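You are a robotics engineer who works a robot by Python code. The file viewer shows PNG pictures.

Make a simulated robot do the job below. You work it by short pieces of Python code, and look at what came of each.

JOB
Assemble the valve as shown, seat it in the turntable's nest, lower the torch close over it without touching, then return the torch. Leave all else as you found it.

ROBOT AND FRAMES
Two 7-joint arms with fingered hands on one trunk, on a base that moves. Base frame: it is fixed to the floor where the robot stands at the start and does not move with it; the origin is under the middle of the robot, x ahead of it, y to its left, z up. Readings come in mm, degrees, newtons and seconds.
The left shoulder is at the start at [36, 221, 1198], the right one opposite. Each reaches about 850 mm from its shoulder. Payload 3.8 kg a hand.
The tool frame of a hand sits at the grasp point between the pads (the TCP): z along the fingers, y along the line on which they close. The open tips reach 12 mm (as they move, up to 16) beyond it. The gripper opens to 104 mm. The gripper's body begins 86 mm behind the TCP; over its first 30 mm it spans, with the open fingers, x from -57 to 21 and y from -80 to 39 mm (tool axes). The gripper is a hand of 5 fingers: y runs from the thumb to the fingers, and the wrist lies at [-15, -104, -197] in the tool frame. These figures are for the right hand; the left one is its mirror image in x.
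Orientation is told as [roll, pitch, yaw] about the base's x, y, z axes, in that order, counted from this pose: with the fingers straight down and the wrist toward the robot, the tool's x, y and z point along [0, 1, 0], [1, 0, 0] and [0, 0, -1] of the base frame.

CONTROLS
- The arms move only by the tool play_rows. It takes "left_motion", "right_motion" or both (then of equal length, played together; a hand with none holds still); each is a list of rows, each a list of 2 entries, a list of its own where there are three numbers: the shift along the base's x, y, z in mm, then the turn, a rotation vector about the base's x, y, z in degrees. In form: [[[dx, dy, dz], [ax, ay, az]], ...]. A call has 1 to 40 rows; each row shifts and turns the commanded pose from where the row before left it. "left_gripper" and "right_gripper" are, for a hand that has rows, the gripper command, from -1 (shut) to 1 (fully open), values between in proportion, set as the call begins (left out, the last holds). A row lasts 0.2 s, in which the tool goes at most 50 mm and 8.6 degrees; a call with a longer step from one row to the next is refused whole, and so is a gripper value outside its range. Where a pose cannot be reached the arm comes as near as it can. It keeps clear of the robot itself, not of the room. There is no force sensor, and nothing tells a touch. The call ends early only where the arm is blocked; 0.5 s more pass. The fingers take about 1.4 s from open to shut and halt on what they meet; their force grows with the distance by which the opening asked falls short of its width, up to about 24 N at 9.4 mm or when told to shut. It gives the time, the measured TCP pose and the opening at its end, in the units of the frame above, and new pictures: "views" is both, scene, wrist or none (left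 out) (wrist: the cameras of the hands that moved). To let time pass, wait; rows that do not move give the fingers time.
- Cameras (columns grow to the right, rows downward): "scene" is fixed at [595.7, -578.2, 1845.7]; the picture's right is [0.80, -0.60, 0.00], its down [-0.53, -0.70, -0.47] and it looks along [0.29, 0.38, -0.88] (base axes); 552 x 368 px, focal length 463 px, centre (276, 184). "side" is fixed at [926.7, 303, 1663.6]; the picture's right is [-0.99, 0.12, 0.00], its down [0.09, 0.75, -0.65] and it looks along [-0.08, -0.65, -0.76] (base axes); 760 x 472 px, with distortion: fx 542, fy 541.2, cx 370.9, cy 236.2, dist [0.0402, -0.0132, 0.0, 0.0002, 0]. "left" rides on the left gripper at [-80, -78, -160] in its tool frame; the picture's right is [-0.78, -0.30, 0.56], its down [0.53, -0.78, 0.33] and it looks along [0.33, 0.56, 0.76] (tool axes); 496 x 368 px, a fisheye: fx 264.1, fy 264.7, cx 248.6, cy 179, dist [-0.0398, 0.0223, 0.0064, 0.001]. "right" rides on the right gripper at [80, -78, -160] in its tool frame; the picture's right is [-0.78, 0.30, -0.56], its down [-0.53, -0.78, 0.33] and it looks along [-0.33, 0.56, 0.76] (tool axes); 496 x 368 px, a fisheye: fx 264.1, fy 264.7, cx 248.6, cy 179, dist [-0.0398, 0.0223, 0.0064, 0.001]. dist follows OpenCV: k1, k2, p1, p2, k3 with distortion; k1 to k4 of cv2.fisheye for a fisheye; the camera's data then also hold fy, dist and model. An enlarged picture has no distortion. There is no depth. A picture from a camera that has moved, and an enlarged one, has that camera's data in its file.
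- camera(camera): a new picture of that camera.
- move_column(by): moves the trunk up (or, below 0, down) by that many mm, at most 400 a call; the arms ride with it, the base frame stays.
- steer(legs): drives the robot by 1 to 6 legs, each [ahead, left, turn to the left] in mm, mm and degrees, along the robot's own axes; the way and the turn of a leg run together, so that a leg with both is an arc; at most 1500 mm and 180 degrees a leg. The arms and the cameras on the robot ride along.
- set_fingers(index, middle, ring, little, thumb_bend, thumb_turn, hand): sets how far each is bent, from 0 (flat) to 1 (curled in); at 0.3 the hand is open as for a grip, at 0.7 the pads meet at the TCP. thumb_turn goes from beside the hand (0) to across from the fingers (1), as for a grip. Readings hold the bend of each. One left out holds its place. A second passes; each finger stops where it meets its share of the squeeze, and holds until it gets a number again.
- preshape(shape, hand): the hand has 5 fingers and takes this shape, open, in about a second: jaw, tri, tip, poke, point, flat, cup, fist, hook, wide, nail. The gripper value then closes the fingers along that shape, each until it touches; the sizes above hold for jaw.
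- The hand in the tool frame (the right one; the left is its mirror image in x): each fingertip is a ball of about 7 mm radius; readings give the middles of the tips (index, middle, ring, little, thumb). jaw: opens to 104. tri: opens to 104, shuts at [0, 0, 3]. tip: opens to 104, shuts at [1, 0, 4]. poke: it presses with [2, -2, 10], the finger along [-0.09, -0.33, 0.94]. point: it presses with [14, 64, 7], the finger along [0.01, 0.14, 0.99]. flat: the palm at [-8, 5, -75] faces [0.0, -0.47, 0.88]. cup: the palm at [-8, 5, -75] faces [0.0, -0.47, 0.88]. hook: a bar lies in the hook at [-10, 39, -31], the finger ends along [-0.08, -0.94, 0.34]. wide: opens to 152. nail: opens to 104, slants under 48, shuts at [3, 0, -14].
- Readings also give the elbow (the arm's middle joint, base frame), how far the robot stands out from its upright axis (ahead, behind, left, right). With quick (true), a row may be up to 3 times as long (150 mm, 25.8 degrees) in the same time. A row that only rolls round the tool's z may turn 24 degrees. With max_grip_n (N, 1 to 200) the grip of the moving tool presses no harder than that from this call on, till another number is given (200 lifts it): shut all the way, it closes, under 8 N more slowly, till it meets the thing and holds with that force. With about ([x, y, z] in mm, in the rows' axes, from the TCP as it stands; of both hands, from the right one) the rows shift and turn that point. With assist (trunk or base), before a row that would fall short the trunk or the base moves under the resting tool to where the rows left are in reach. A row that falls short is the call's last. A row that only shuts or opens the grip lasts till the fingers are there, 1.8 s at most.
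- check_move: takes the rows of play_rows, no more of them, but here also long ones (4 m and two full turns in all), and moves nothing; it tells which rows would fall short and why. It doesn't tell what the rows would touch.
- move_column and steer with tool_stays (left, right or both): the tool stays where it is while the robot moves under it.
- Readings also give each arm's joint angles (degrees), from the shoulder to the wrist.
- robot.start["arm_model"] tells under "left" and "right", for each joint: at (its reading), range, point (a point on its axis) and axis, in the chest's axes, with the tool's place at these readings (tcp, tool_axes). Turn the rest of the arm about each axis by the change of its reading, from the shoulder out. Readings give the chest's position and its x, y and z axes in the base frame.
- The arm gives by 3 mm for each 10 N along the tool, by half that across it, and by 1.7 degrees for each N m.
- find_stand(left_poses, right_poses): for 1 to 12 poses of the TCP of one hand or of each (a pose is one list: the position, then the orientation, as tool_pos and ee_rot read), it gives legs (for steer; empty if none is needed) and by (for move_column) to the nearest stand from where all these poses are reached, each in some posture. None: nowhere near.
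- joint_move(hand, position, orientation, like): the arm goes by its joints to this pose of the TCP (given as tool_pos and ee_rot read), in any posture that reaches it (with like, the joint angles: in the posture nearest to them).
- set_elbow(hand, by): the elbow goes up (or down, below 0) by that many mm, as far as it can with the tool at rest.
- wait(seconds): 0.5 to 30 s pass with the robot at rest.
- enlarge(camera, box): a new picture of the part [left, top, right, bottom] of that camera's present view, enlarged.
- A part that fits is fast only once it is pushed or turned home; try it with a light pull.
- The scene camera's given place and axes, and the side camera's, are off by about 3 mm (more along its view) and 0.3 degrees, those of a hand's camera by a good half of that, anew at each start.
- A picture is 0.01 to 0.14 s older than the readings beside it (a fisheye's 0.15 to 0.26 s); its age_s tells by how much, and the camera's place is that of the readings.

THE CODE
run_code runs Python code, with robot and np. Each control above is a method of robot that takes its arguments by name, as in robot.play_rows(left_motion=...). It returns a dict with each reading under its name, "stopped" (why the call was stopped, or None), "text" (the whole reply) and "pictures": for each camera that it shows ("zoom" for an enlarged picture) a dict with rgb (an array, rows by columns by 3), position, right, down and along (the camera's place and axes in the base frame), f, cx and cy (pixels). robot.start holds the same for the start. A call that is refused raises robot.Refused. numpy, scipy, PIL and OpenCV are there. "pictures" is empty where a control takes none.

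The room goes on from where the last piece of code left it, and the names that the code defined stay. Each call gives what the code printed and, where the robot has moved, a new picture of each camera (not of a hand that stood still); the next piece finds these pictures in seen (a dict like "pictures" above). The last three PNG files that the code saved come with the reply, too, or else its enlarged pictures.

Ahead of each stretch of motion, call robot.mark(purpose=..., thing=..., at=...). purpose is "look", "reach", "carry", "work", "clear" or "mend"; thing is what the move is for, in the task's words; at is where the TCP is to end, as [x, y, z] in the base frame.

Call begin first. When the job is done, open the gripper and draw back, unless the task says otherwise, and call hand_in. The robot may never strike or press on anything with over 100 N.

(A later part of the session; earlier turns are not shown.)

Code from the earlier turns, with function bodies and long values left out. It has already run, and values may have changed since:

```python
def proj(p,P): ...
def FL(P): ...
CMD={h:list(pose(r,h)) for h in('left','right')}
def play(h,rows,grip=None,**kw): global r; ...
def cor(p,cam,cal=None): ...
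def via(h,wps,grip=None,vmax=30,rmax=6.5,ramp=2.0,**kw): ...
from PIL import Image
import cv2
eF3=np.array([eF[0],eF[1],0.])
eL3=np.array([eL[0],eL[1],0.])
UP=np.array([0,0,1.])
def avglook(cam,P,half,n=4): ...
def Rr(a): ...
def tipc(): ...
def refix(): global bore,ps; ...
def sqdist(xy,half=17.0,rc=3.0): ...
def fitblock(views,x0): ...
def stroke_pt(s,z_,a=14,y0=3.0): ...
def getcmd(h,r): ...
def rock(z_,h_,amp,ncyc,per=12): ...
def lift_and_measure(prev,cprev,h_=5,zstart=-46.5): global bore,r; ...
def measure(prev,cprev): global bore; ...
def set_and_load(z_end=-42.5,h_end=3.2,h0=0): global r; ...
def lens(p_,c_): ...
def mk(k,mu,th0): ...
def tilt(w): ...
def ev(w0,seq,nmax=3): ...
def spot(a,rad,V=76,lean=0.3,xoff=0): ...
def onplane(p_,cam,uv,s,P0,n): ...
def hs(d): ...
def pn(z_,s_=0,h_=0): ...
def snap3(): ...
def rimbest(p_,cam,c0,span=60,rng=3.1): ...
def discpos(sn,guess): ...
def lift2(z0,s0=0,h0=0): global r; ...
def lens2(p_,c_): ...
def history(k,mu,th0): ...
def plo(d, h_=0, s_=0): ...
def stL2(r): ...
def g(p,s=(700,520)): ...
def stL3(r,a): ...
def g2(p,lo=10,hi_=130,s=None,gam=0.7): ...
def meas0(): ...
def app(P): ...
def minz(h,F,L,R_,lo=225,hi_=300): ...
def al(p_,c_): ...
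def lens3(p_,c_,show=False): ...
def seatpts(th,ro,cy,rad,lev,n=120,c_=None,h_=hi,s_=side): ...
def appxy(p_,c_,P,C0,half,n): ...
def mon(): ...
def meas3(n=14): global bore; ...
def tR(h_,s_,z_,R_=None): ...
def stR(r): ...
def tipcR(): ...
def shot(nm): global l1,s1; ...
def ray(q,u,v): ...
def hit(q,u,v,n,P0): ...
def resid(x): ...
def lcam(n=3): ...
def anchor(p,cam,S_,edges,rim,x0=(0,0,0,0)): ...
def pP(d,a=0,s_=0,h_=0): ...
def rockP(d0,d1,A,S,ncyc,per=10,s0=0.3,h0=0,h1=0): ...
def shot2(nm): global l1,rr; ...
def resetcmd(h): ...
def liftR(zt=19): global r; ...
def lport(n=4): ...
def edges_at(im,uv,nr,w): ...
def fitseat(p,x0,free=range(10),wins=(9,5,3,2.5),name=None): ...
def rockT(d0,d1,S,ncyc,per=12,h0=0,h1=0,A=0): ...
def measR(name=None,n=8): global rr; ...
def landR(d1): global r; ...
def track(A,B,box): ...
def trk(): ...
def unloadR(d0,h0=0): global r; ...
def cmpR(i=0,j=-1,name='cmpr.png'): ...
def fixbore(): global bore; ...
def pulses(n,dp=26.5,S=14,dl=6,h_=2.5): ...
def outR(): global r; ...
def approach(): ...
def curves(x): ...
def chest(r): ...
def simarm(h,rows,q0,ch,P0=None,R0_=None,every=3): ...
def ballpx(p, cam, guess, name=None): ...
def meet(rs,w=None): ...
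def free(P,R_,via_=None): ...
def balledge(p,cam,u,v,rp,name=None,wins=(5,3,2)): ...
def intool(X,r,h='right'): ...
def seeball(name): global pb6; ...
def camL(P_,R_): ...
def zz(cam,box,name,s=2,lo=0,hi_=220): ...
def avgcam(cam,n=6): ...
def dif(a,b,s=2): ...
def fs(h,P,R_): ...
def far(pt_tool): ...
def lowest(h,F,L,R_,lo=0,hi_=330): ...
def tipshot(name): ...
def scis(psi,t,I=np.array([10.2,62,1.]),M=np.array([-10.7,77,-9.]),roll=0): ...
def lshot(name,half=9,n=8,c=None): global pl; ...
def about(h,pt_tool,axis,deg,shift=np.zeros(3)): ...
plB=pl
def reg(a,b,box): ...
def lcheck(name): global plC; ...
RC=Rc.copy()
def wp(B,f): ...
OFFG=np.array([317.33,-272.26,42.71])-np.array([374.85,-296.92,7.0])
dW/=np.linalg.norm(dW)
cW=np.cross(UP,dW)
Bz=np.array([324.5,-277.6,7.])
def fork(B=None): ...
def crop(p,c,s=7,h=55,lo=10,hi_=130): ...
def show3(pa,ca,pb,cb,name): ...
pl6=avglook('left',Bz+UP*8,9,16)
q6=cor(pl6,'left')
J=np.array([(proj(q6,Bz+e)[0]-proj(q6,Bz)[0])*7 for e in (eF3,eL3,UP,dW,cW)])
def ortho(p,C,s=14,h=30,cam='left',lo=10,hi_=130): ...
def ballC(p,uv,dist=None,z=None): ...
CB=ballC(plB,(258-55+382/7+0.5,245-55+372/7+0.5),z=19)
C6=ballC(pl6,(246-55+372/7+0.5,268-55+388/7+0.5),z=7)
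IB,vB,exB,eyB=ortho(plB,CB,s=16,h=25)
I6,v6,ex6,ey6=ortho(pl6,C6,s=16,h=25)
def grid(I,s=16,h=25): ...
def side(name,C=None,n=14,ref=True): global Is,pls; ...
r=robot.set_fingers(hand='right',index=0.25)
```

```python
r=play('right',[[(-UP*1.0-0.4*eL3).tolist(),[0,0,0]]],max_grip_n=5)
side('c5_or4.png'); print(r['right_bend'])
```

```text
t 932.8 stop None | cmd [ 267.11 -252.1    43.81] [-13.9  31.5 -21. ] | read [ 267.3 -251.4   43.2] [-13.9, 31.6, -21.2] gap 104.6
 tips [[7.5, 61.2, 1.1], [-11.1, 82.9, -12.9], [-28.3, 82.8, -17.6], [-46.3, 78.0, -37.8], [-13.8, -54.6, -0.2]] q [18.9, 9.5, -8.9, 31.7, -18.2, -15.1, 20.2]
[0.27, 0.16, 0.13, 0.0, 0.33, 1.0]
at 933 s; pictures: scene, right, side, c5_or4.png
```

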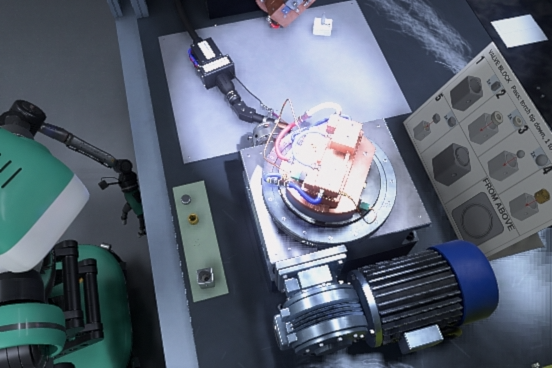

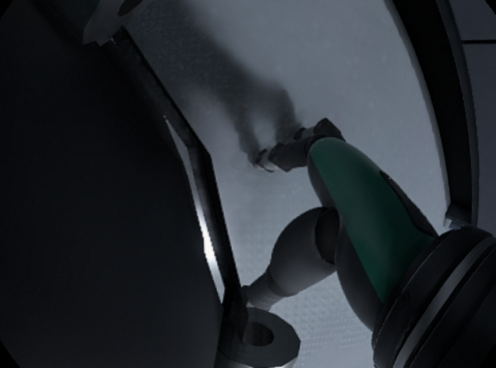

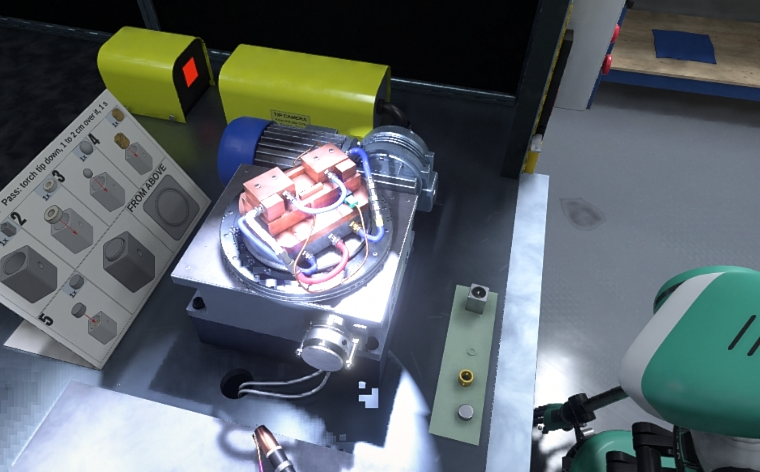

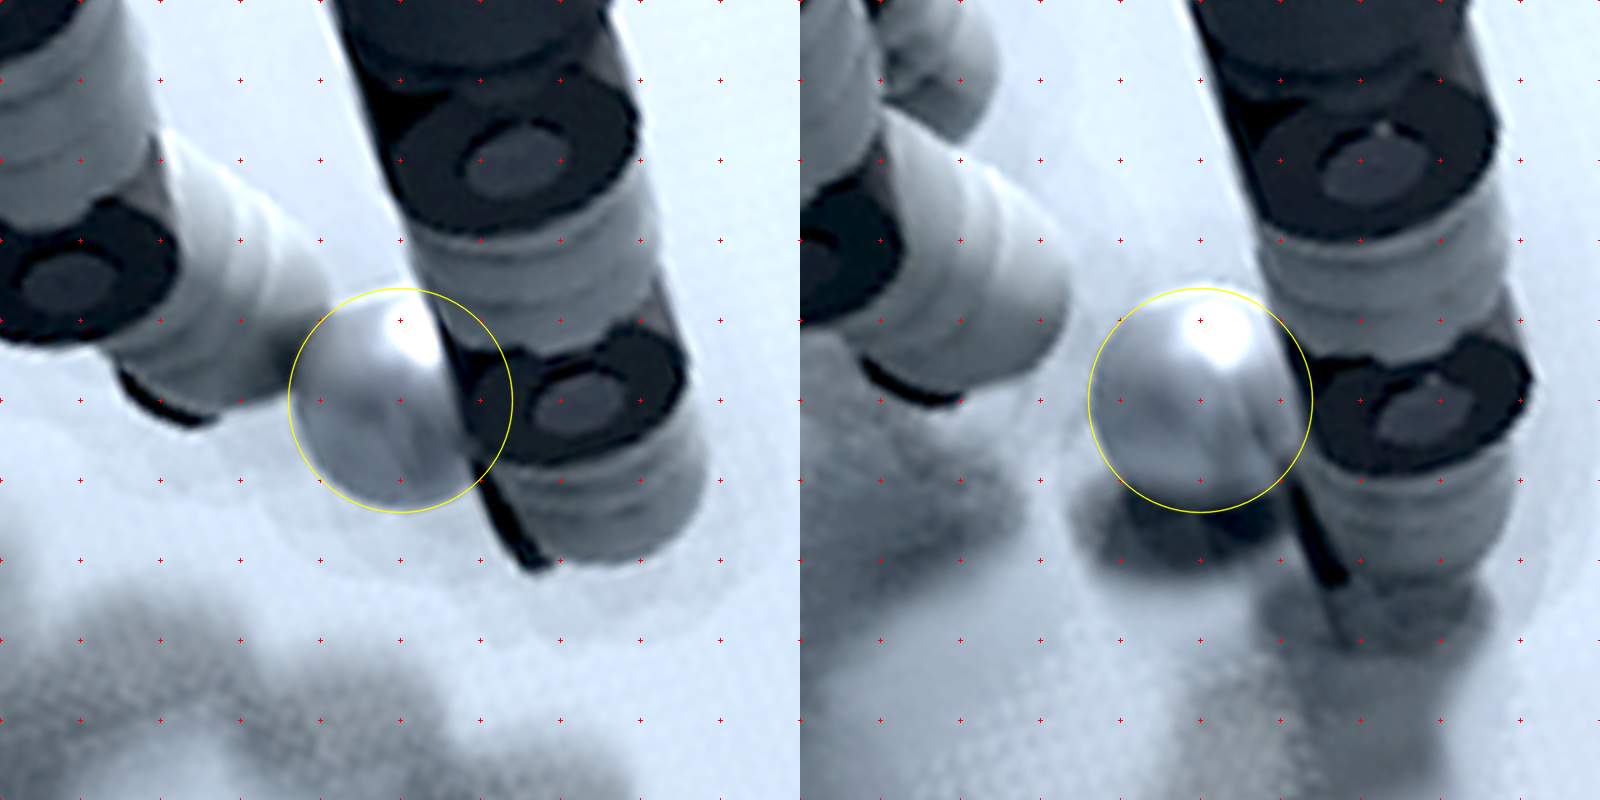

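```python
r=play('right',[[(-0.9*eL3-0.1*eF3).tolist(),[0,0,0]]])
side('c5_or5.png'); print(r['right_bend'])
```

```text
t 933.5 stop None | cmd [ 266.68 -252.9    43.81] [-13.9  31.5 -21. ] | read [ 268.4 -253.7   43. ] [-13.9, 31.7, -21.2] gap 106.1
 tips [[5.9, 59.8, 1.7], [-11.1, 82.9, -12.9], [-28.3, 82.8, -17.6], [-46.3, 78.0, -37.8], [-14.3, -60.0, 0.1]] q [19.1, 9.5, -8.9, 31.3, -18.1, -14.9, 20.2]
[0.28, 0.16, 0.13, 0.0, 0.34, 1.0]
at 933 s; pictures: scene, side, c5_or5.png
```

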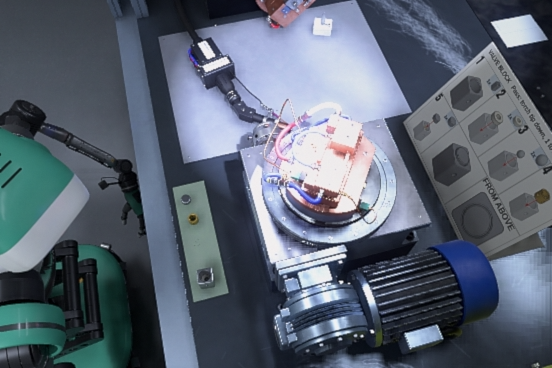

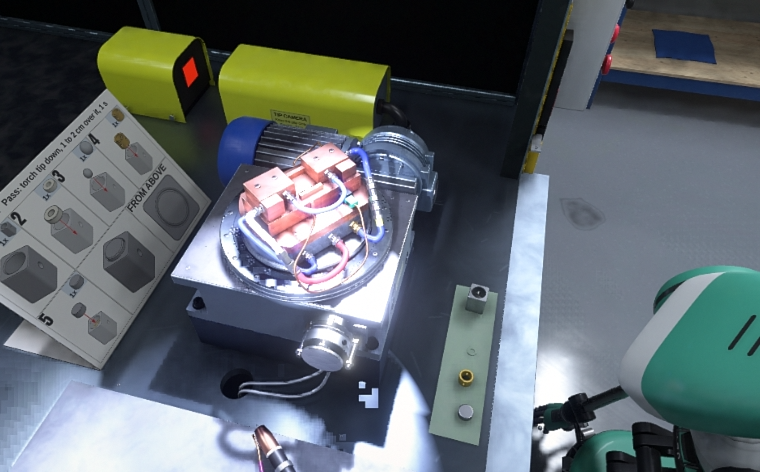

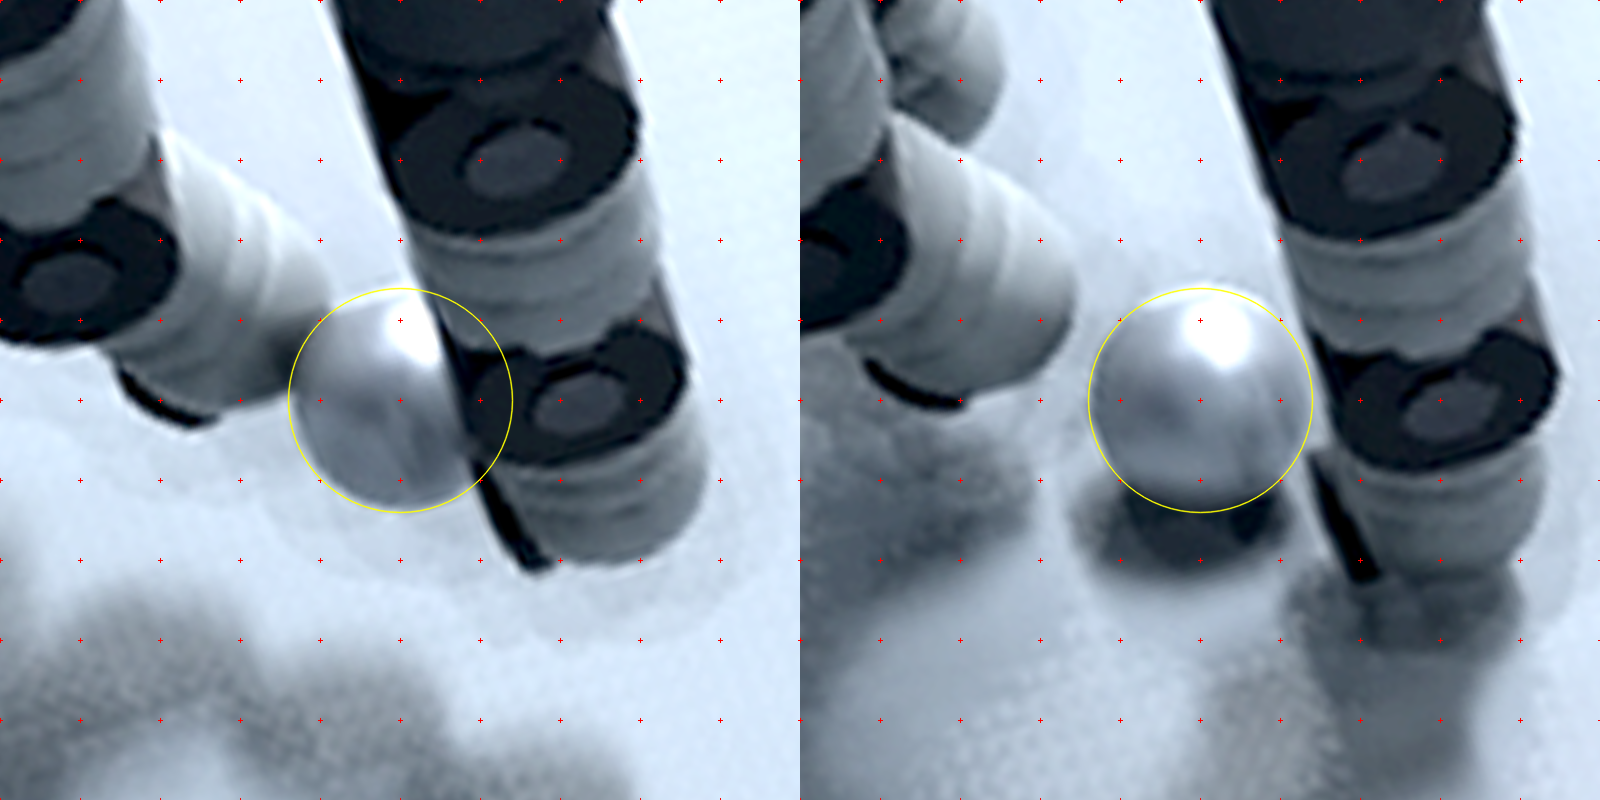

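```python
r=robot.set_fingers(hand='right',middle=0.30); print(r['right_bend'],r['right_fingertips'][:2],r['right_tool_pos'])
side('c5_or6.png')
```

```text
[0.29, 0.18, 0.13, 0.0, 0.33, 1.0] [[5.5, 61.1, 1.5], [-10.9, 80.3, -8.4]] [268.7, -253.9, 43.1]
at 935 s; pictures: scene, right, side, c5_or6.png
```

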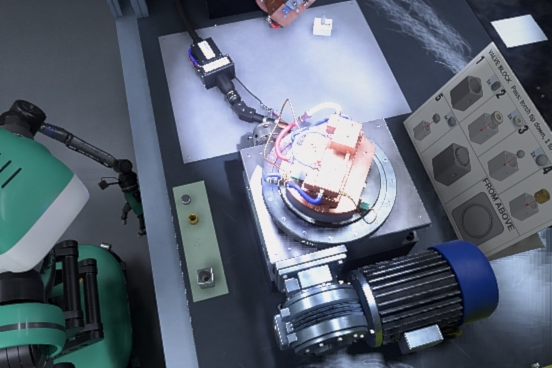

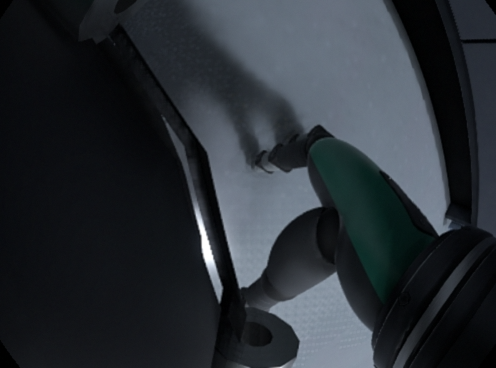

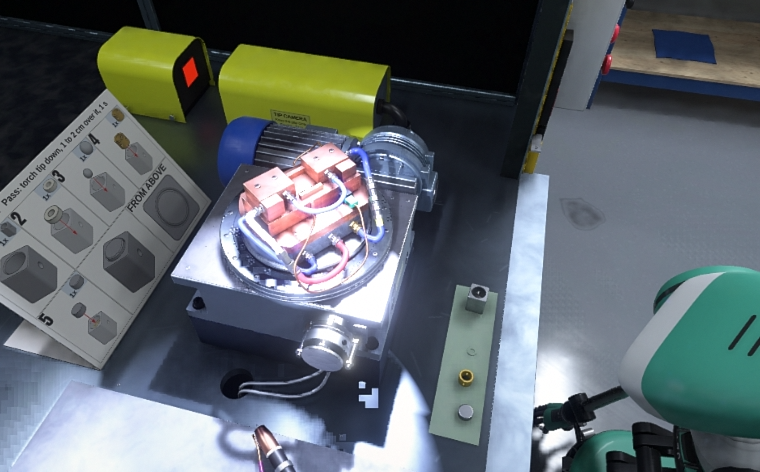

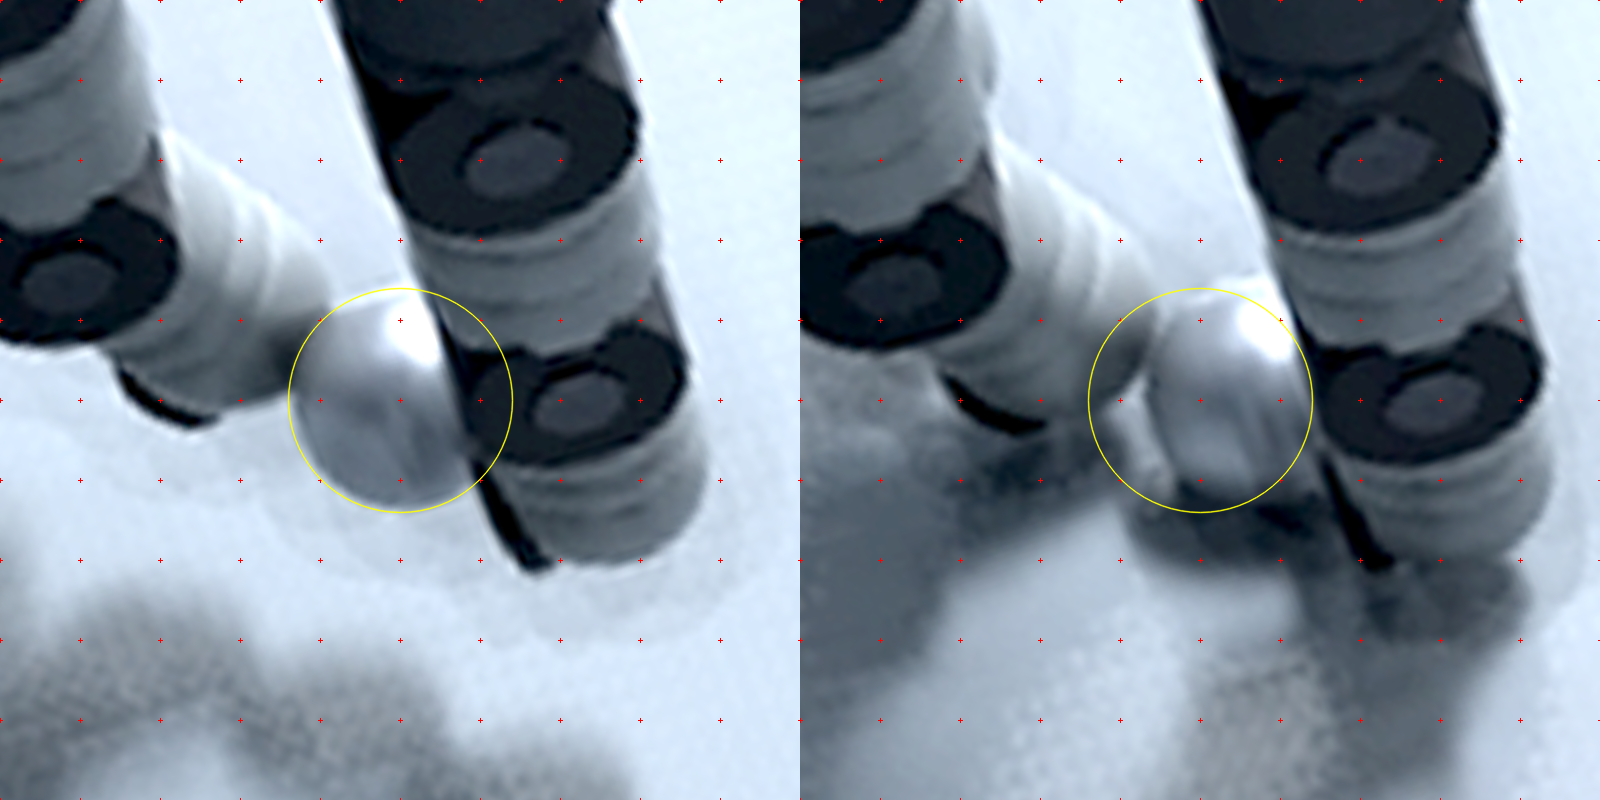

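```python
r=robot.wait(seconds=1); print(r['right_bend'],r['right_fingertips'][:2],r['right_tool_pos'])
C7=C6+3.7*ex6-0.75*ey6
side('c5_or7.png',C7)
```

```text
[0.28, 0.18, 0.13, 0.0, 0.33, 1.0] [[8.1, 61.8, 2.1], [-11.5, 80.0, -6.0]] [268.5, -252.0, 43.1]
at 936 s; pictures: scene, right, side, c5_or7.png
```

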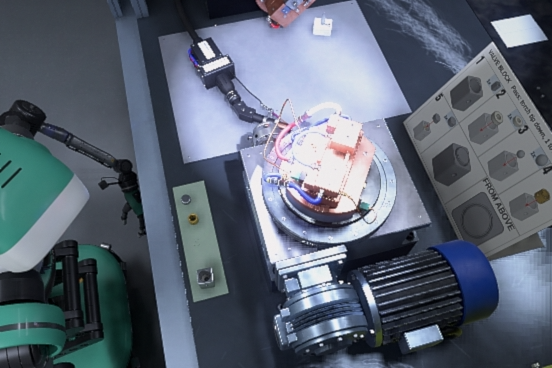

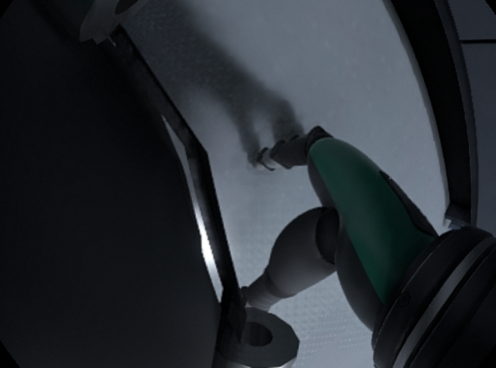

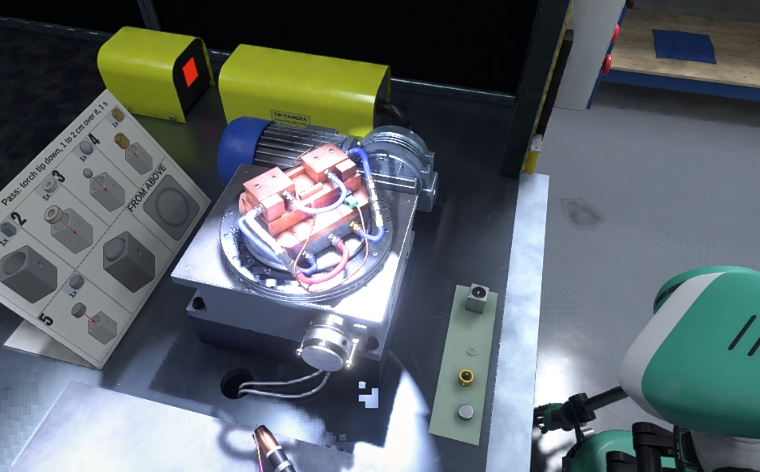

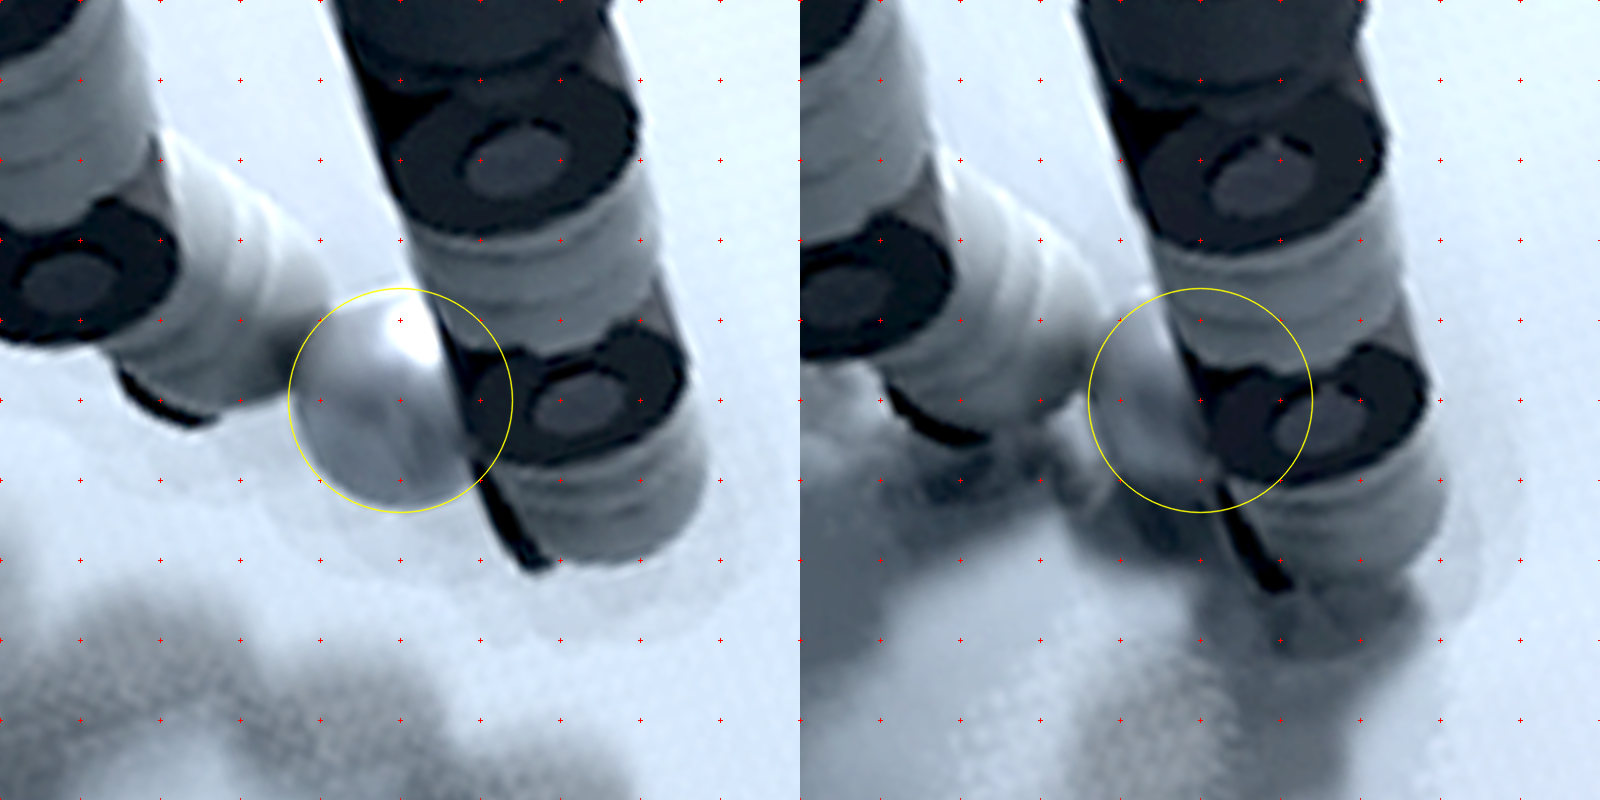

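```python
p7=avglook('right',Bz,20,10)
a=g2(p7,0,110,2)
pl7=avglook('left',Bz+UP*8,6,30); I7,_,_,_=ortho(pl7,C7,s=20,h=25,lo=15,hi_=100)
Image.fromarray(np.hstack([a[:992],I7[:992]])).save('c5_h7.png')
print(r['text'])
```

```text
clock: 936.1
left_tool_pos: [579.7, 230.7, 330.7]
left_ee_rot: [-35.1, 0.0, -70.0]
left_finger_gap: 64.3
left_shape: tri
left_bend: [0.45, 0.46, 0.95, 0.96, 0.45, 0.99]
left_fingertips: [[-8.8, 38.8, 3.8], [9.5, 39.5, 4.0], [25.2, -6.7, -55.3], [37.0, -8.6, -62.4], [0.1, -39.6, 2.8]]
left_joint angles: [8.2, 62.9, -29.3, 95.2, -60.4, 44.2, 114.0]
left_elbow: [494.5, 515.7, 727.7]
right_tool_pos: [268.5, -252.0, 43.1]
right_ee_rot: [-13.9, 31.3, -21.0]
right_finger_gap: 105.2
right_shape: fingers
right_bend: [0.28, 0.18, 0.13, 0.0, 0.33, 1.0]
right_fingertips: [[8.1, 61.8, 2.1], [-11.5, 80.0, -6.0], [-28.3, 82.8, -17.6], [-46.3, 78.0, -37.8], [-15.7, -56.3, -0.6]]
right_joint angles: [18.9, 9.5, -8.7, 31.6, -18.5, -14.8, 20.4]
right_elbow: [224.6, -173.5, 581.7]
trunk travel left (down, up): [-1.0, 456.0]
robot x, y, heading: [213.5, 119.2, -21.3]
stands out: [396.0, 348.0, 548.0, 366.0]
chest position: [317.8, 75.7, 892.5]
chest axes: [[0.8002, -0.3137, -0.5112], [0.3649, 0.931, -0.0002], [0.476, -0.1864, 0.8595]]
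at 936 s; pictures: c5_h7.png
```

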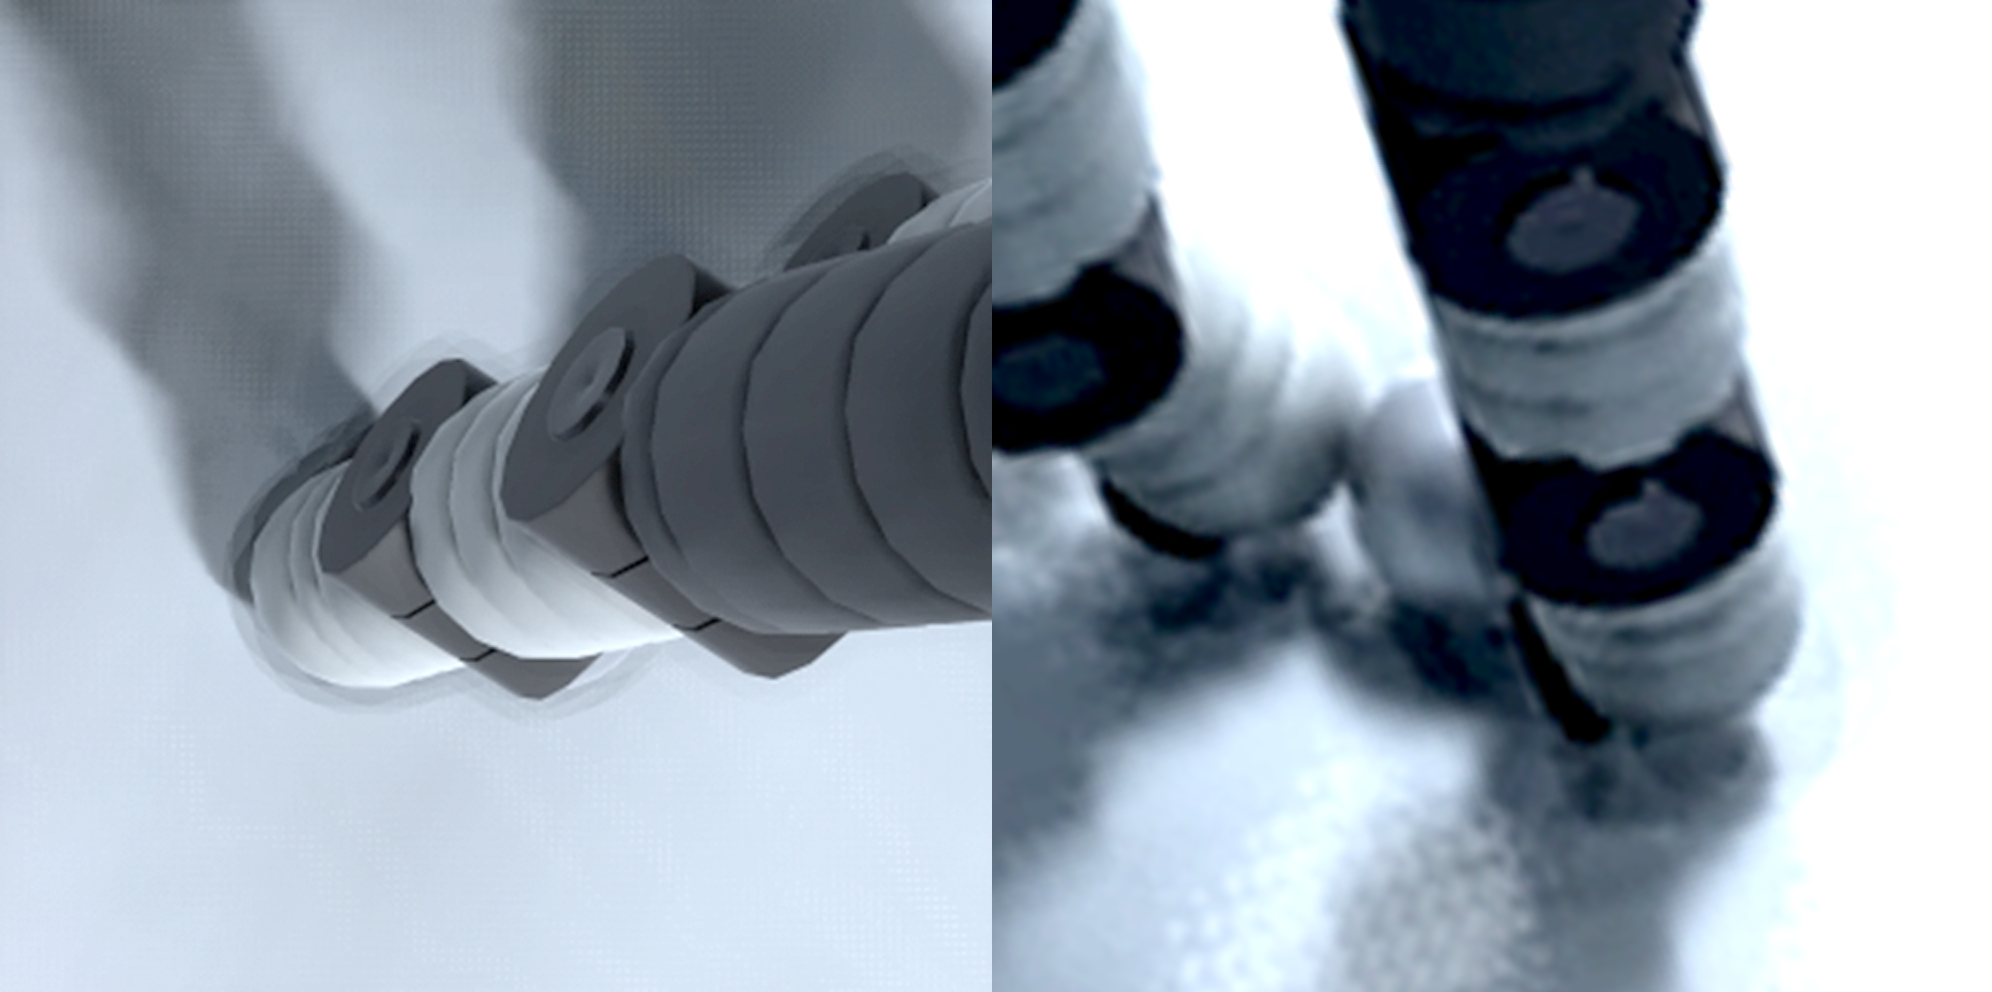

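```python
r=robot.set_fingers(hand='right',middle=0.15); print(r['right_bend'],r['right_fingertips'][:2],r['right_tool_pos'])
r=play('right',[[(UP*1.0).tolist(),[0,0,0]],[(UP*0.5-4.0*eF3).tolist(),[0,0,0]]],max_grip_n=14)
r=robot.wait(seconds=0.6); print(r['right_bend'],r['right_fingertips'],r['right_tool_pos'])
side('c5_or8.png',C7)
```

```text
[0.26, 0.17, 0.13, 0.0, 0.33, 1.0] [[7.6, 63.9, -0.3], [-11.4, 81.9, -7.3]] [267.8, -252.5, 43.8]
t 938.6 stop None | cmd [ 262.97 -251.4    45.31] [-13.9  31.5 -21. ] | read [ 263.3 -250.6   45.1] [-13.9, 31.5, -21.2] gap 104.9
 tips [[7.6, 63.9, -0.3], [-9.3, 88.0, -9.7], [-28.3, 82.8, -17.6], [-46.3, 78.0, -37.8], [-16.0, -52.9, 1.2]] q [17.3, 9.7, -8.8, 34.0, -18.0, -15.7, 20.2]
[0.25, 0.15, 0.13, 0.0, 0.33, 1.0] [[7.2, 65.3, 0.5], [-10.9, 84.6, -5.5], [-28.3, 82.8, -17.6], [-46.3, 78.0, -37.8], [-15.8, -51.0, 1.7]] [264.6, -252.2, 44.3]
at 939 s; pictures: scene, right, side, c5_or8.png
```

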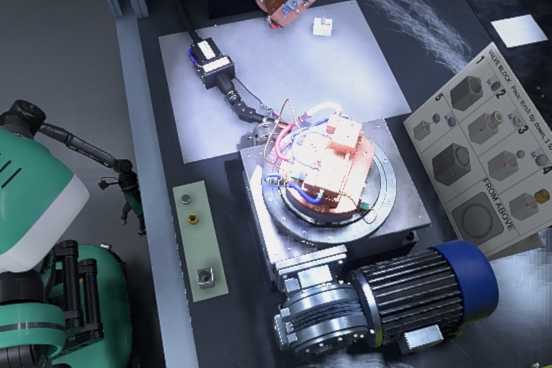

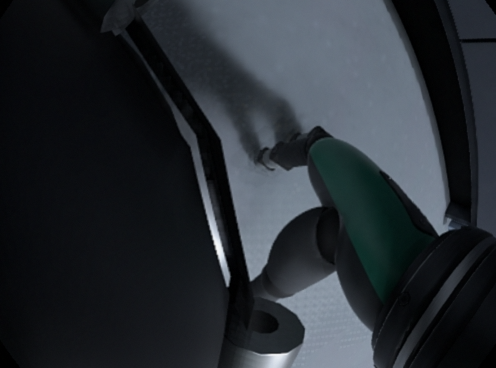

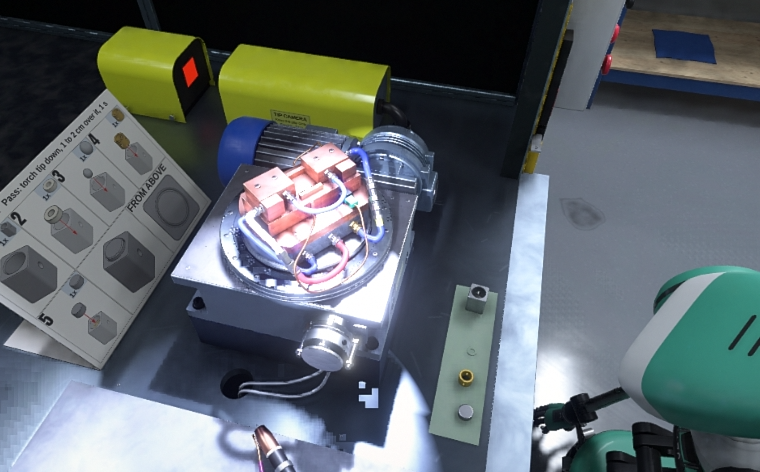

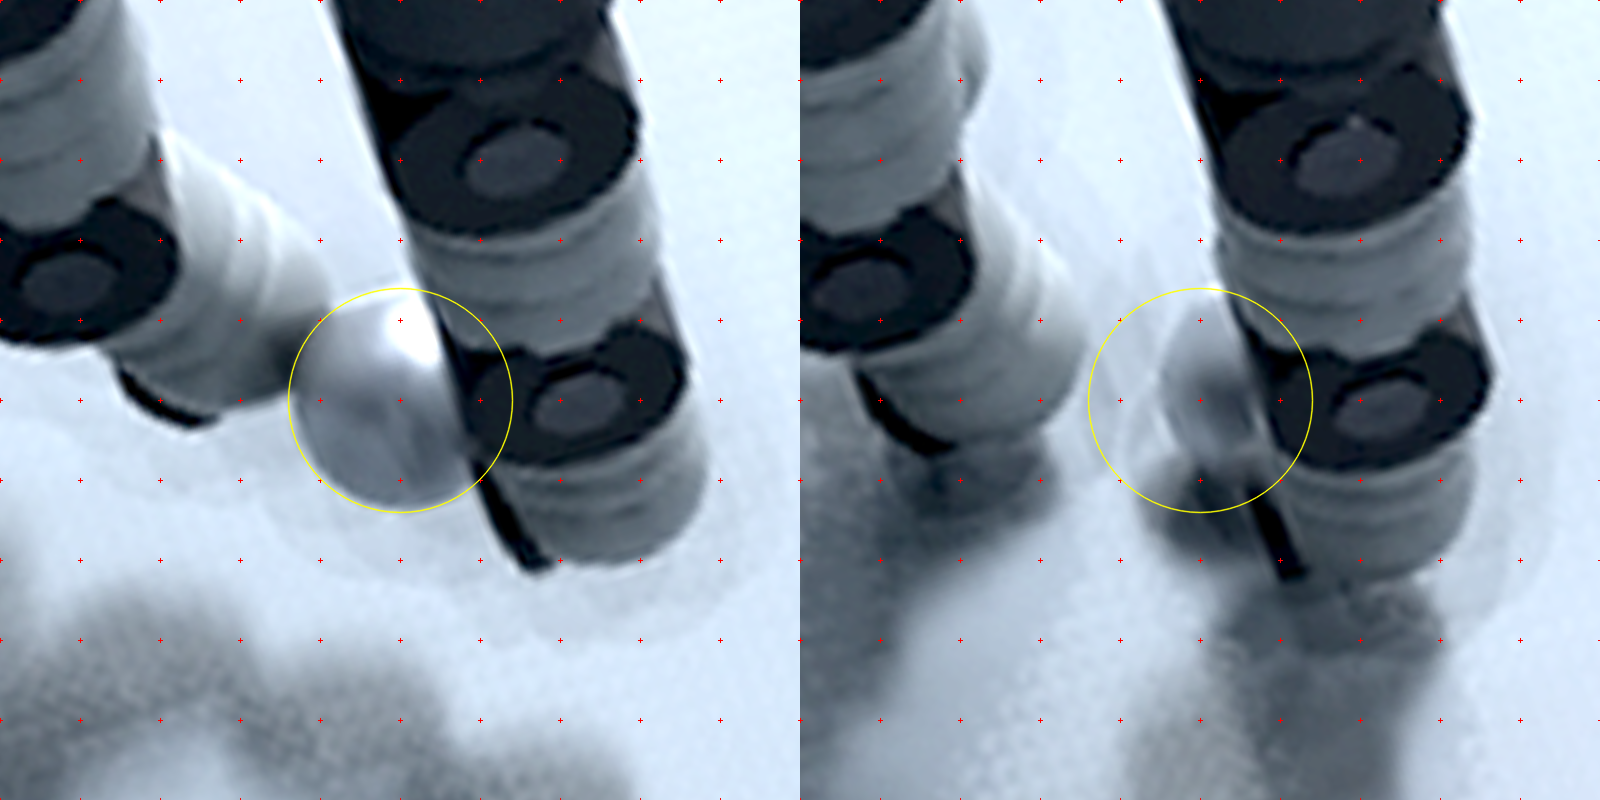

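```python
C8=C7+4.5*ex6-1.1*ey6
r=robot.set_fingers(hand='right',middle=0.12); print(r['right_bend'],r['right_fingertips'][:2],r['right_tool_pos'])
r=play('right',[[(-3.0*eF3-0.5*eL3).tolist(),[0,0,0]],[(-2.6*eF3-2.5*eL3).tolist(),[0,0,0]],[(-1.5*eF3-2.7*eL3-0.3*UP).tolist(),[0,0,0]]])
r=robot.wait(seconds=0.5); print(r['right_bend'],r['right_fingertips'][:2],r['right_tool_pos'])
Bz=np.array([C8[0],C8[1],7.]); side('c5_or9.png',C8)
```

```text
[0.25, 0.11, 0.13, 0.0, 0.33, 1.0] [[7.2, 65.3, 0.5], [-11.3, 91.0, -9.2]] [264.8, -252.3, 44.3]
t 941.8 stop None | cmd [ 254.26 -254.03   45.01] [-13.9  31.5 -21. ] | read [ 256.2 -252.8   45.1] [-13.8, 31.1, -20.8] gap 105.7
 tips [[7.2, 65.3, 0.5], [-13.7, 91.0, -9.4], [-28.3, 82.8, -17.6], [-46.3, 78.0, -37.8], [-16.6, -54.5, 0.5]] q [16.6, 10.2, -8.7, 33.7, -18.0, -14.2, 20.2]
[0.25, 0.12, 0.13, 0.0, 0.33, 1.0] [[7.2, 65.3, 0.5], [-10.9, 89.2, -8.1]] [257.6, -255.8, 44.7]
at 942 s; pictures: scene, right, side, c5_or9.png
```

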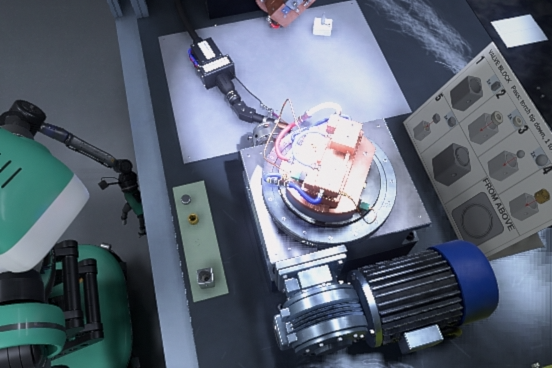

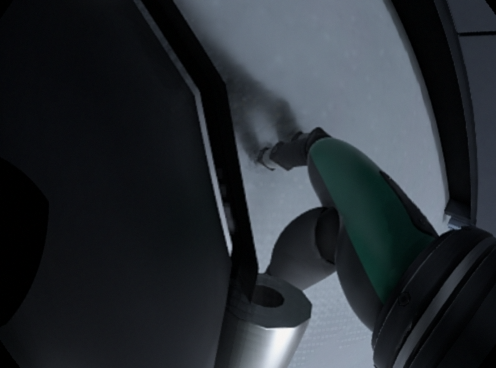

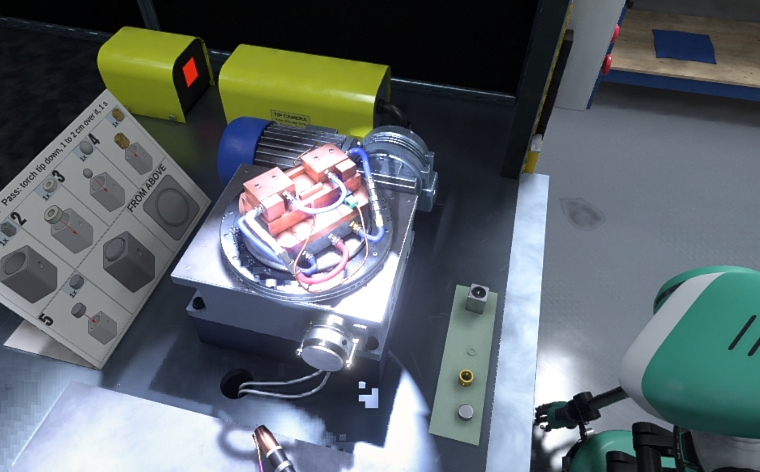

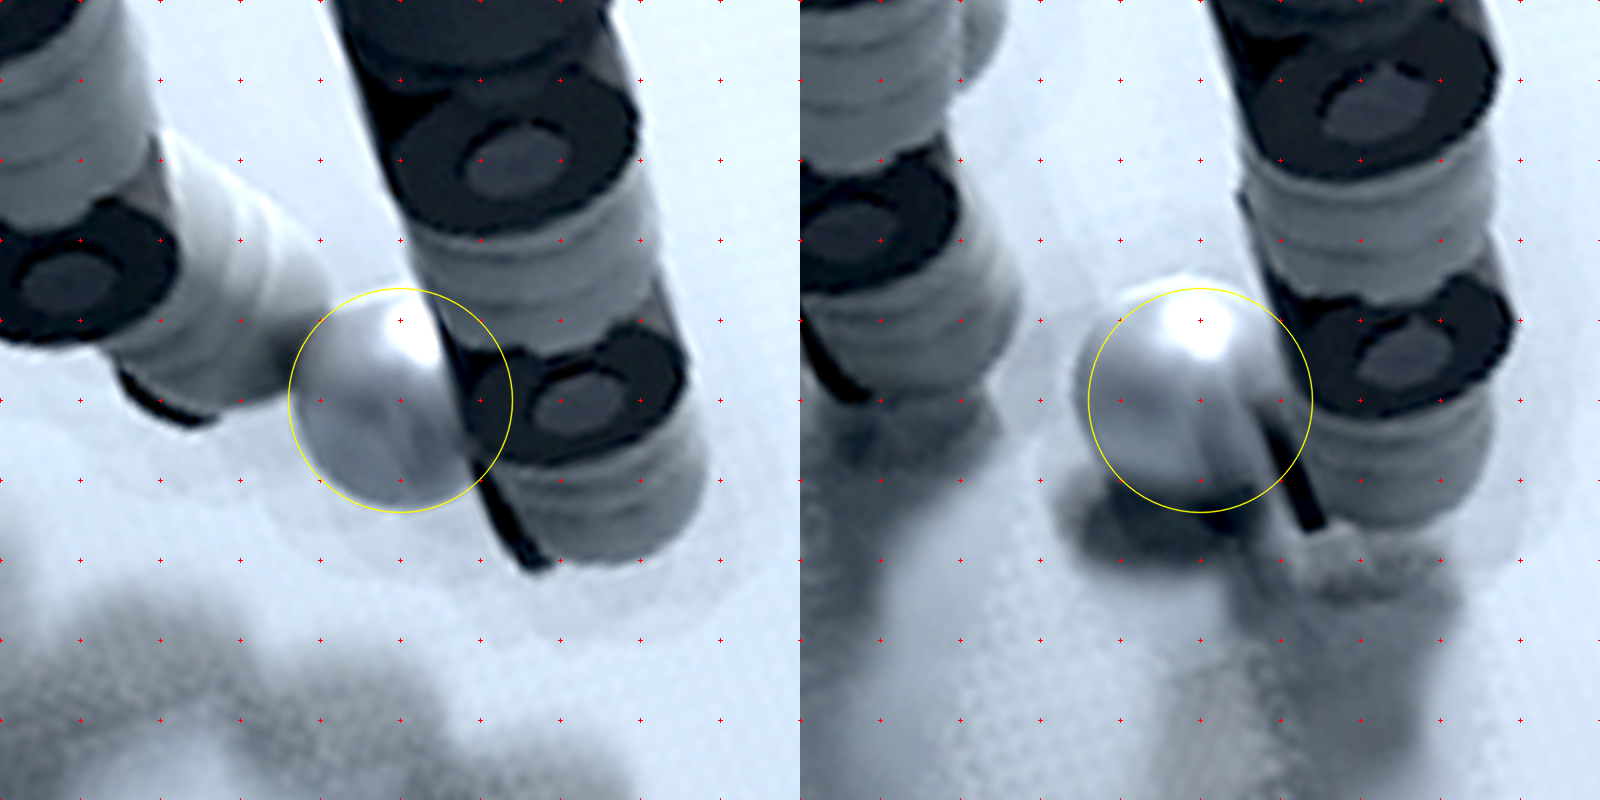

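```python
C9=C8-0.9*ex6-0.8*ey6
r=robot.set_fingers(hand='right',middle=0.155); print(r['right_bend'],r['right_fingertips'][:2],r['right_tool_pos'],r['right_ee_rot'])
side('c5_or10.png',C9)
```

```text
[0.25, 0.13, 0.13, 0.0, 0.33, 1.0] [[7.2, 65.3, 0.5], [-9.5, 87.9, -6.4]] [257.7, -255.3, 45.0] [-14.0, 30.8, -21.2]
at 943 s; pictures: scene, side, c5_or10.png
```

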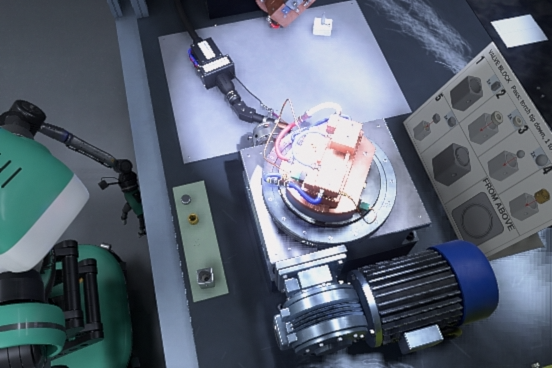

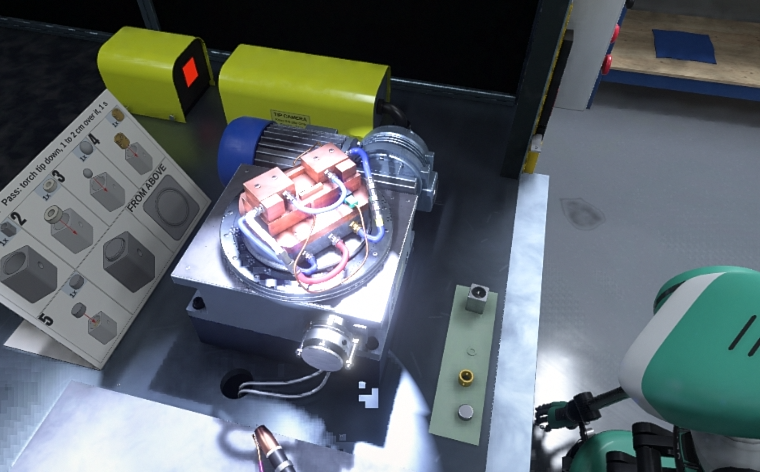

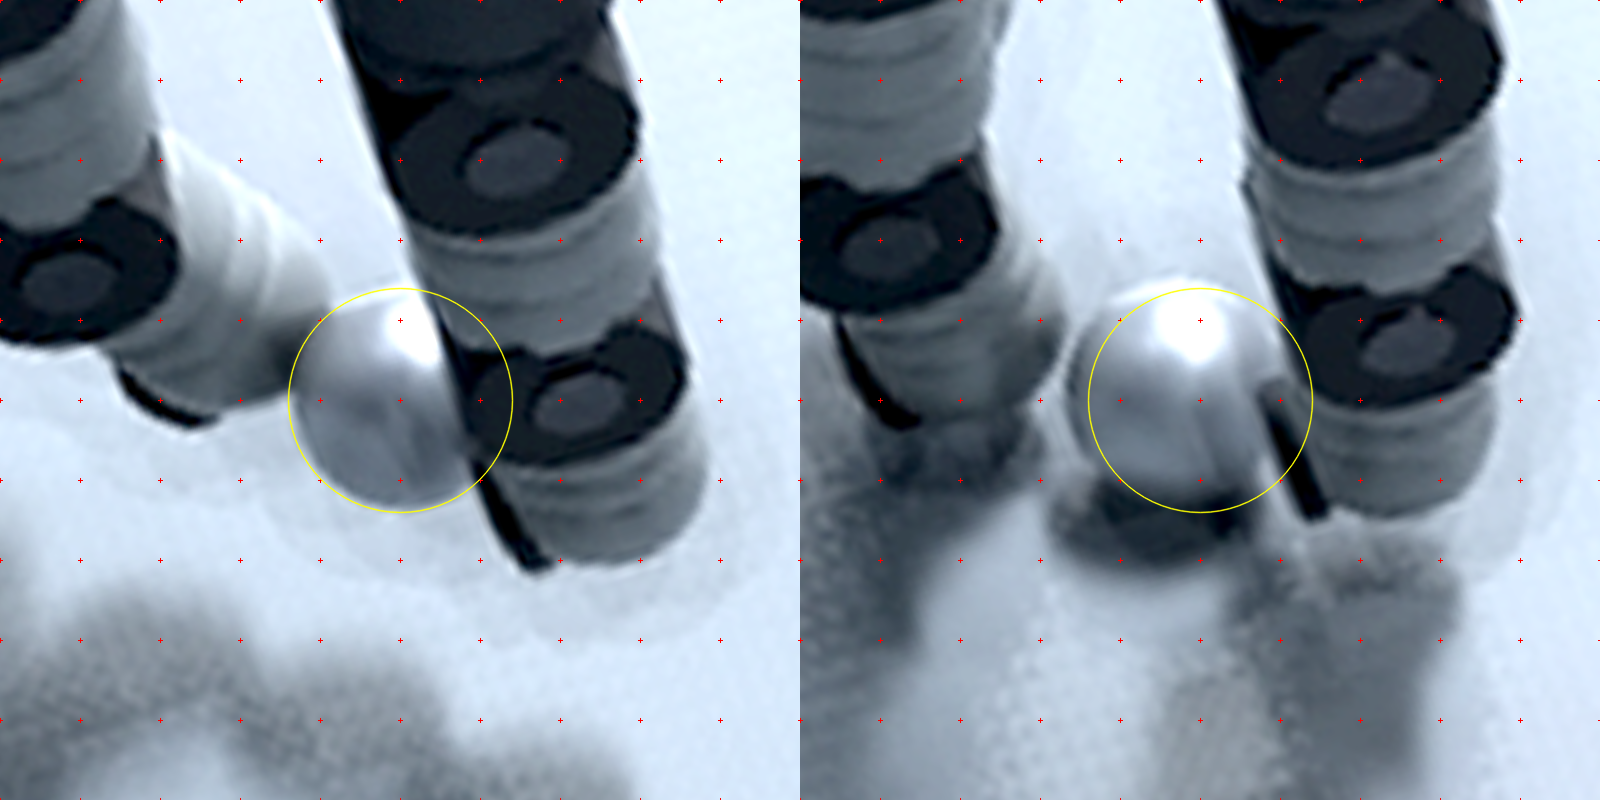

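```python
r=robot.set_fingers(hand='right',middle=0.10)
B_=C9-1.3*ex6; Bz=np.array([B_[0],B_[1],7.])+np.array([0,2.0,0])
hov=Bz+OFFG+8*eF3-6*eL3+UP*40
robot.mark(purpose='mend',thing='steel ball on the floor',at=hov.round(1).tolist())
r=via('right',[(CMD['right'][0]+UP*16+0.7*dW*-1,None),(hov,RC)],vmax=10,max_grip_n=24)
r=robot.steer(legs=[[-18,0,0]],tool_stays='right')
r=robot.preshape(shape='wide',hand='right')
r=robot.set_fingers(hand='right',index=0.29,thumb_bend=0.35)
r=robot.wait(seconds=0.6)
print(r['right_bend'],r['right_fingertips'],r['right_tool_pos'],r['right_ee_rot'],r['robot x, y, heading'])
resetcmd('left'); resetcmd('right'); CMD['right'][1]=RC.copy()
p=avglook('right',Bz,30,8); Image.fromarray(g2(p,0,110,2)).save('c5_h8.png')
print(proj(cor(p,'right'),Bz))
```

```text
t 946.2 stop None | cmd [ 265.68 -261.09   82.71] [-13.9  31.5 -21. ] | read [ 266.8 -260.2   81.6] [-14.0, 31.5, -21.0] gap 103.0
 tips [[7.2, 65.3, 0.5], [-10.5, 92.4, -7.2], [-28.3, 82.8, -17.6], [-46.3, 78.0, -37.8], [-16.1, -51.6, 2.8]] q [6.8, 15.3, -11.3, 56.0, -7.4, -26.7, 15.3]
[0.3, 0.16, 0.13, 0.0, 0.33, 1.0] [[5.5, 56.8, 2.9], [-10.5, 83.3, -13.2], [-28.2, 84.3, -16.5], [-45.1, 77.3, -36.2], [-16.1, -49.5, 0.3]] [267.1, -260.2, 81.3] [-14.0, 31.5, -21.0] [189.0, 129.1, -21.4]
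[[267.12 268.26]]
at 950 s; pictures: scene, right, left, side, c5_h8.png
```

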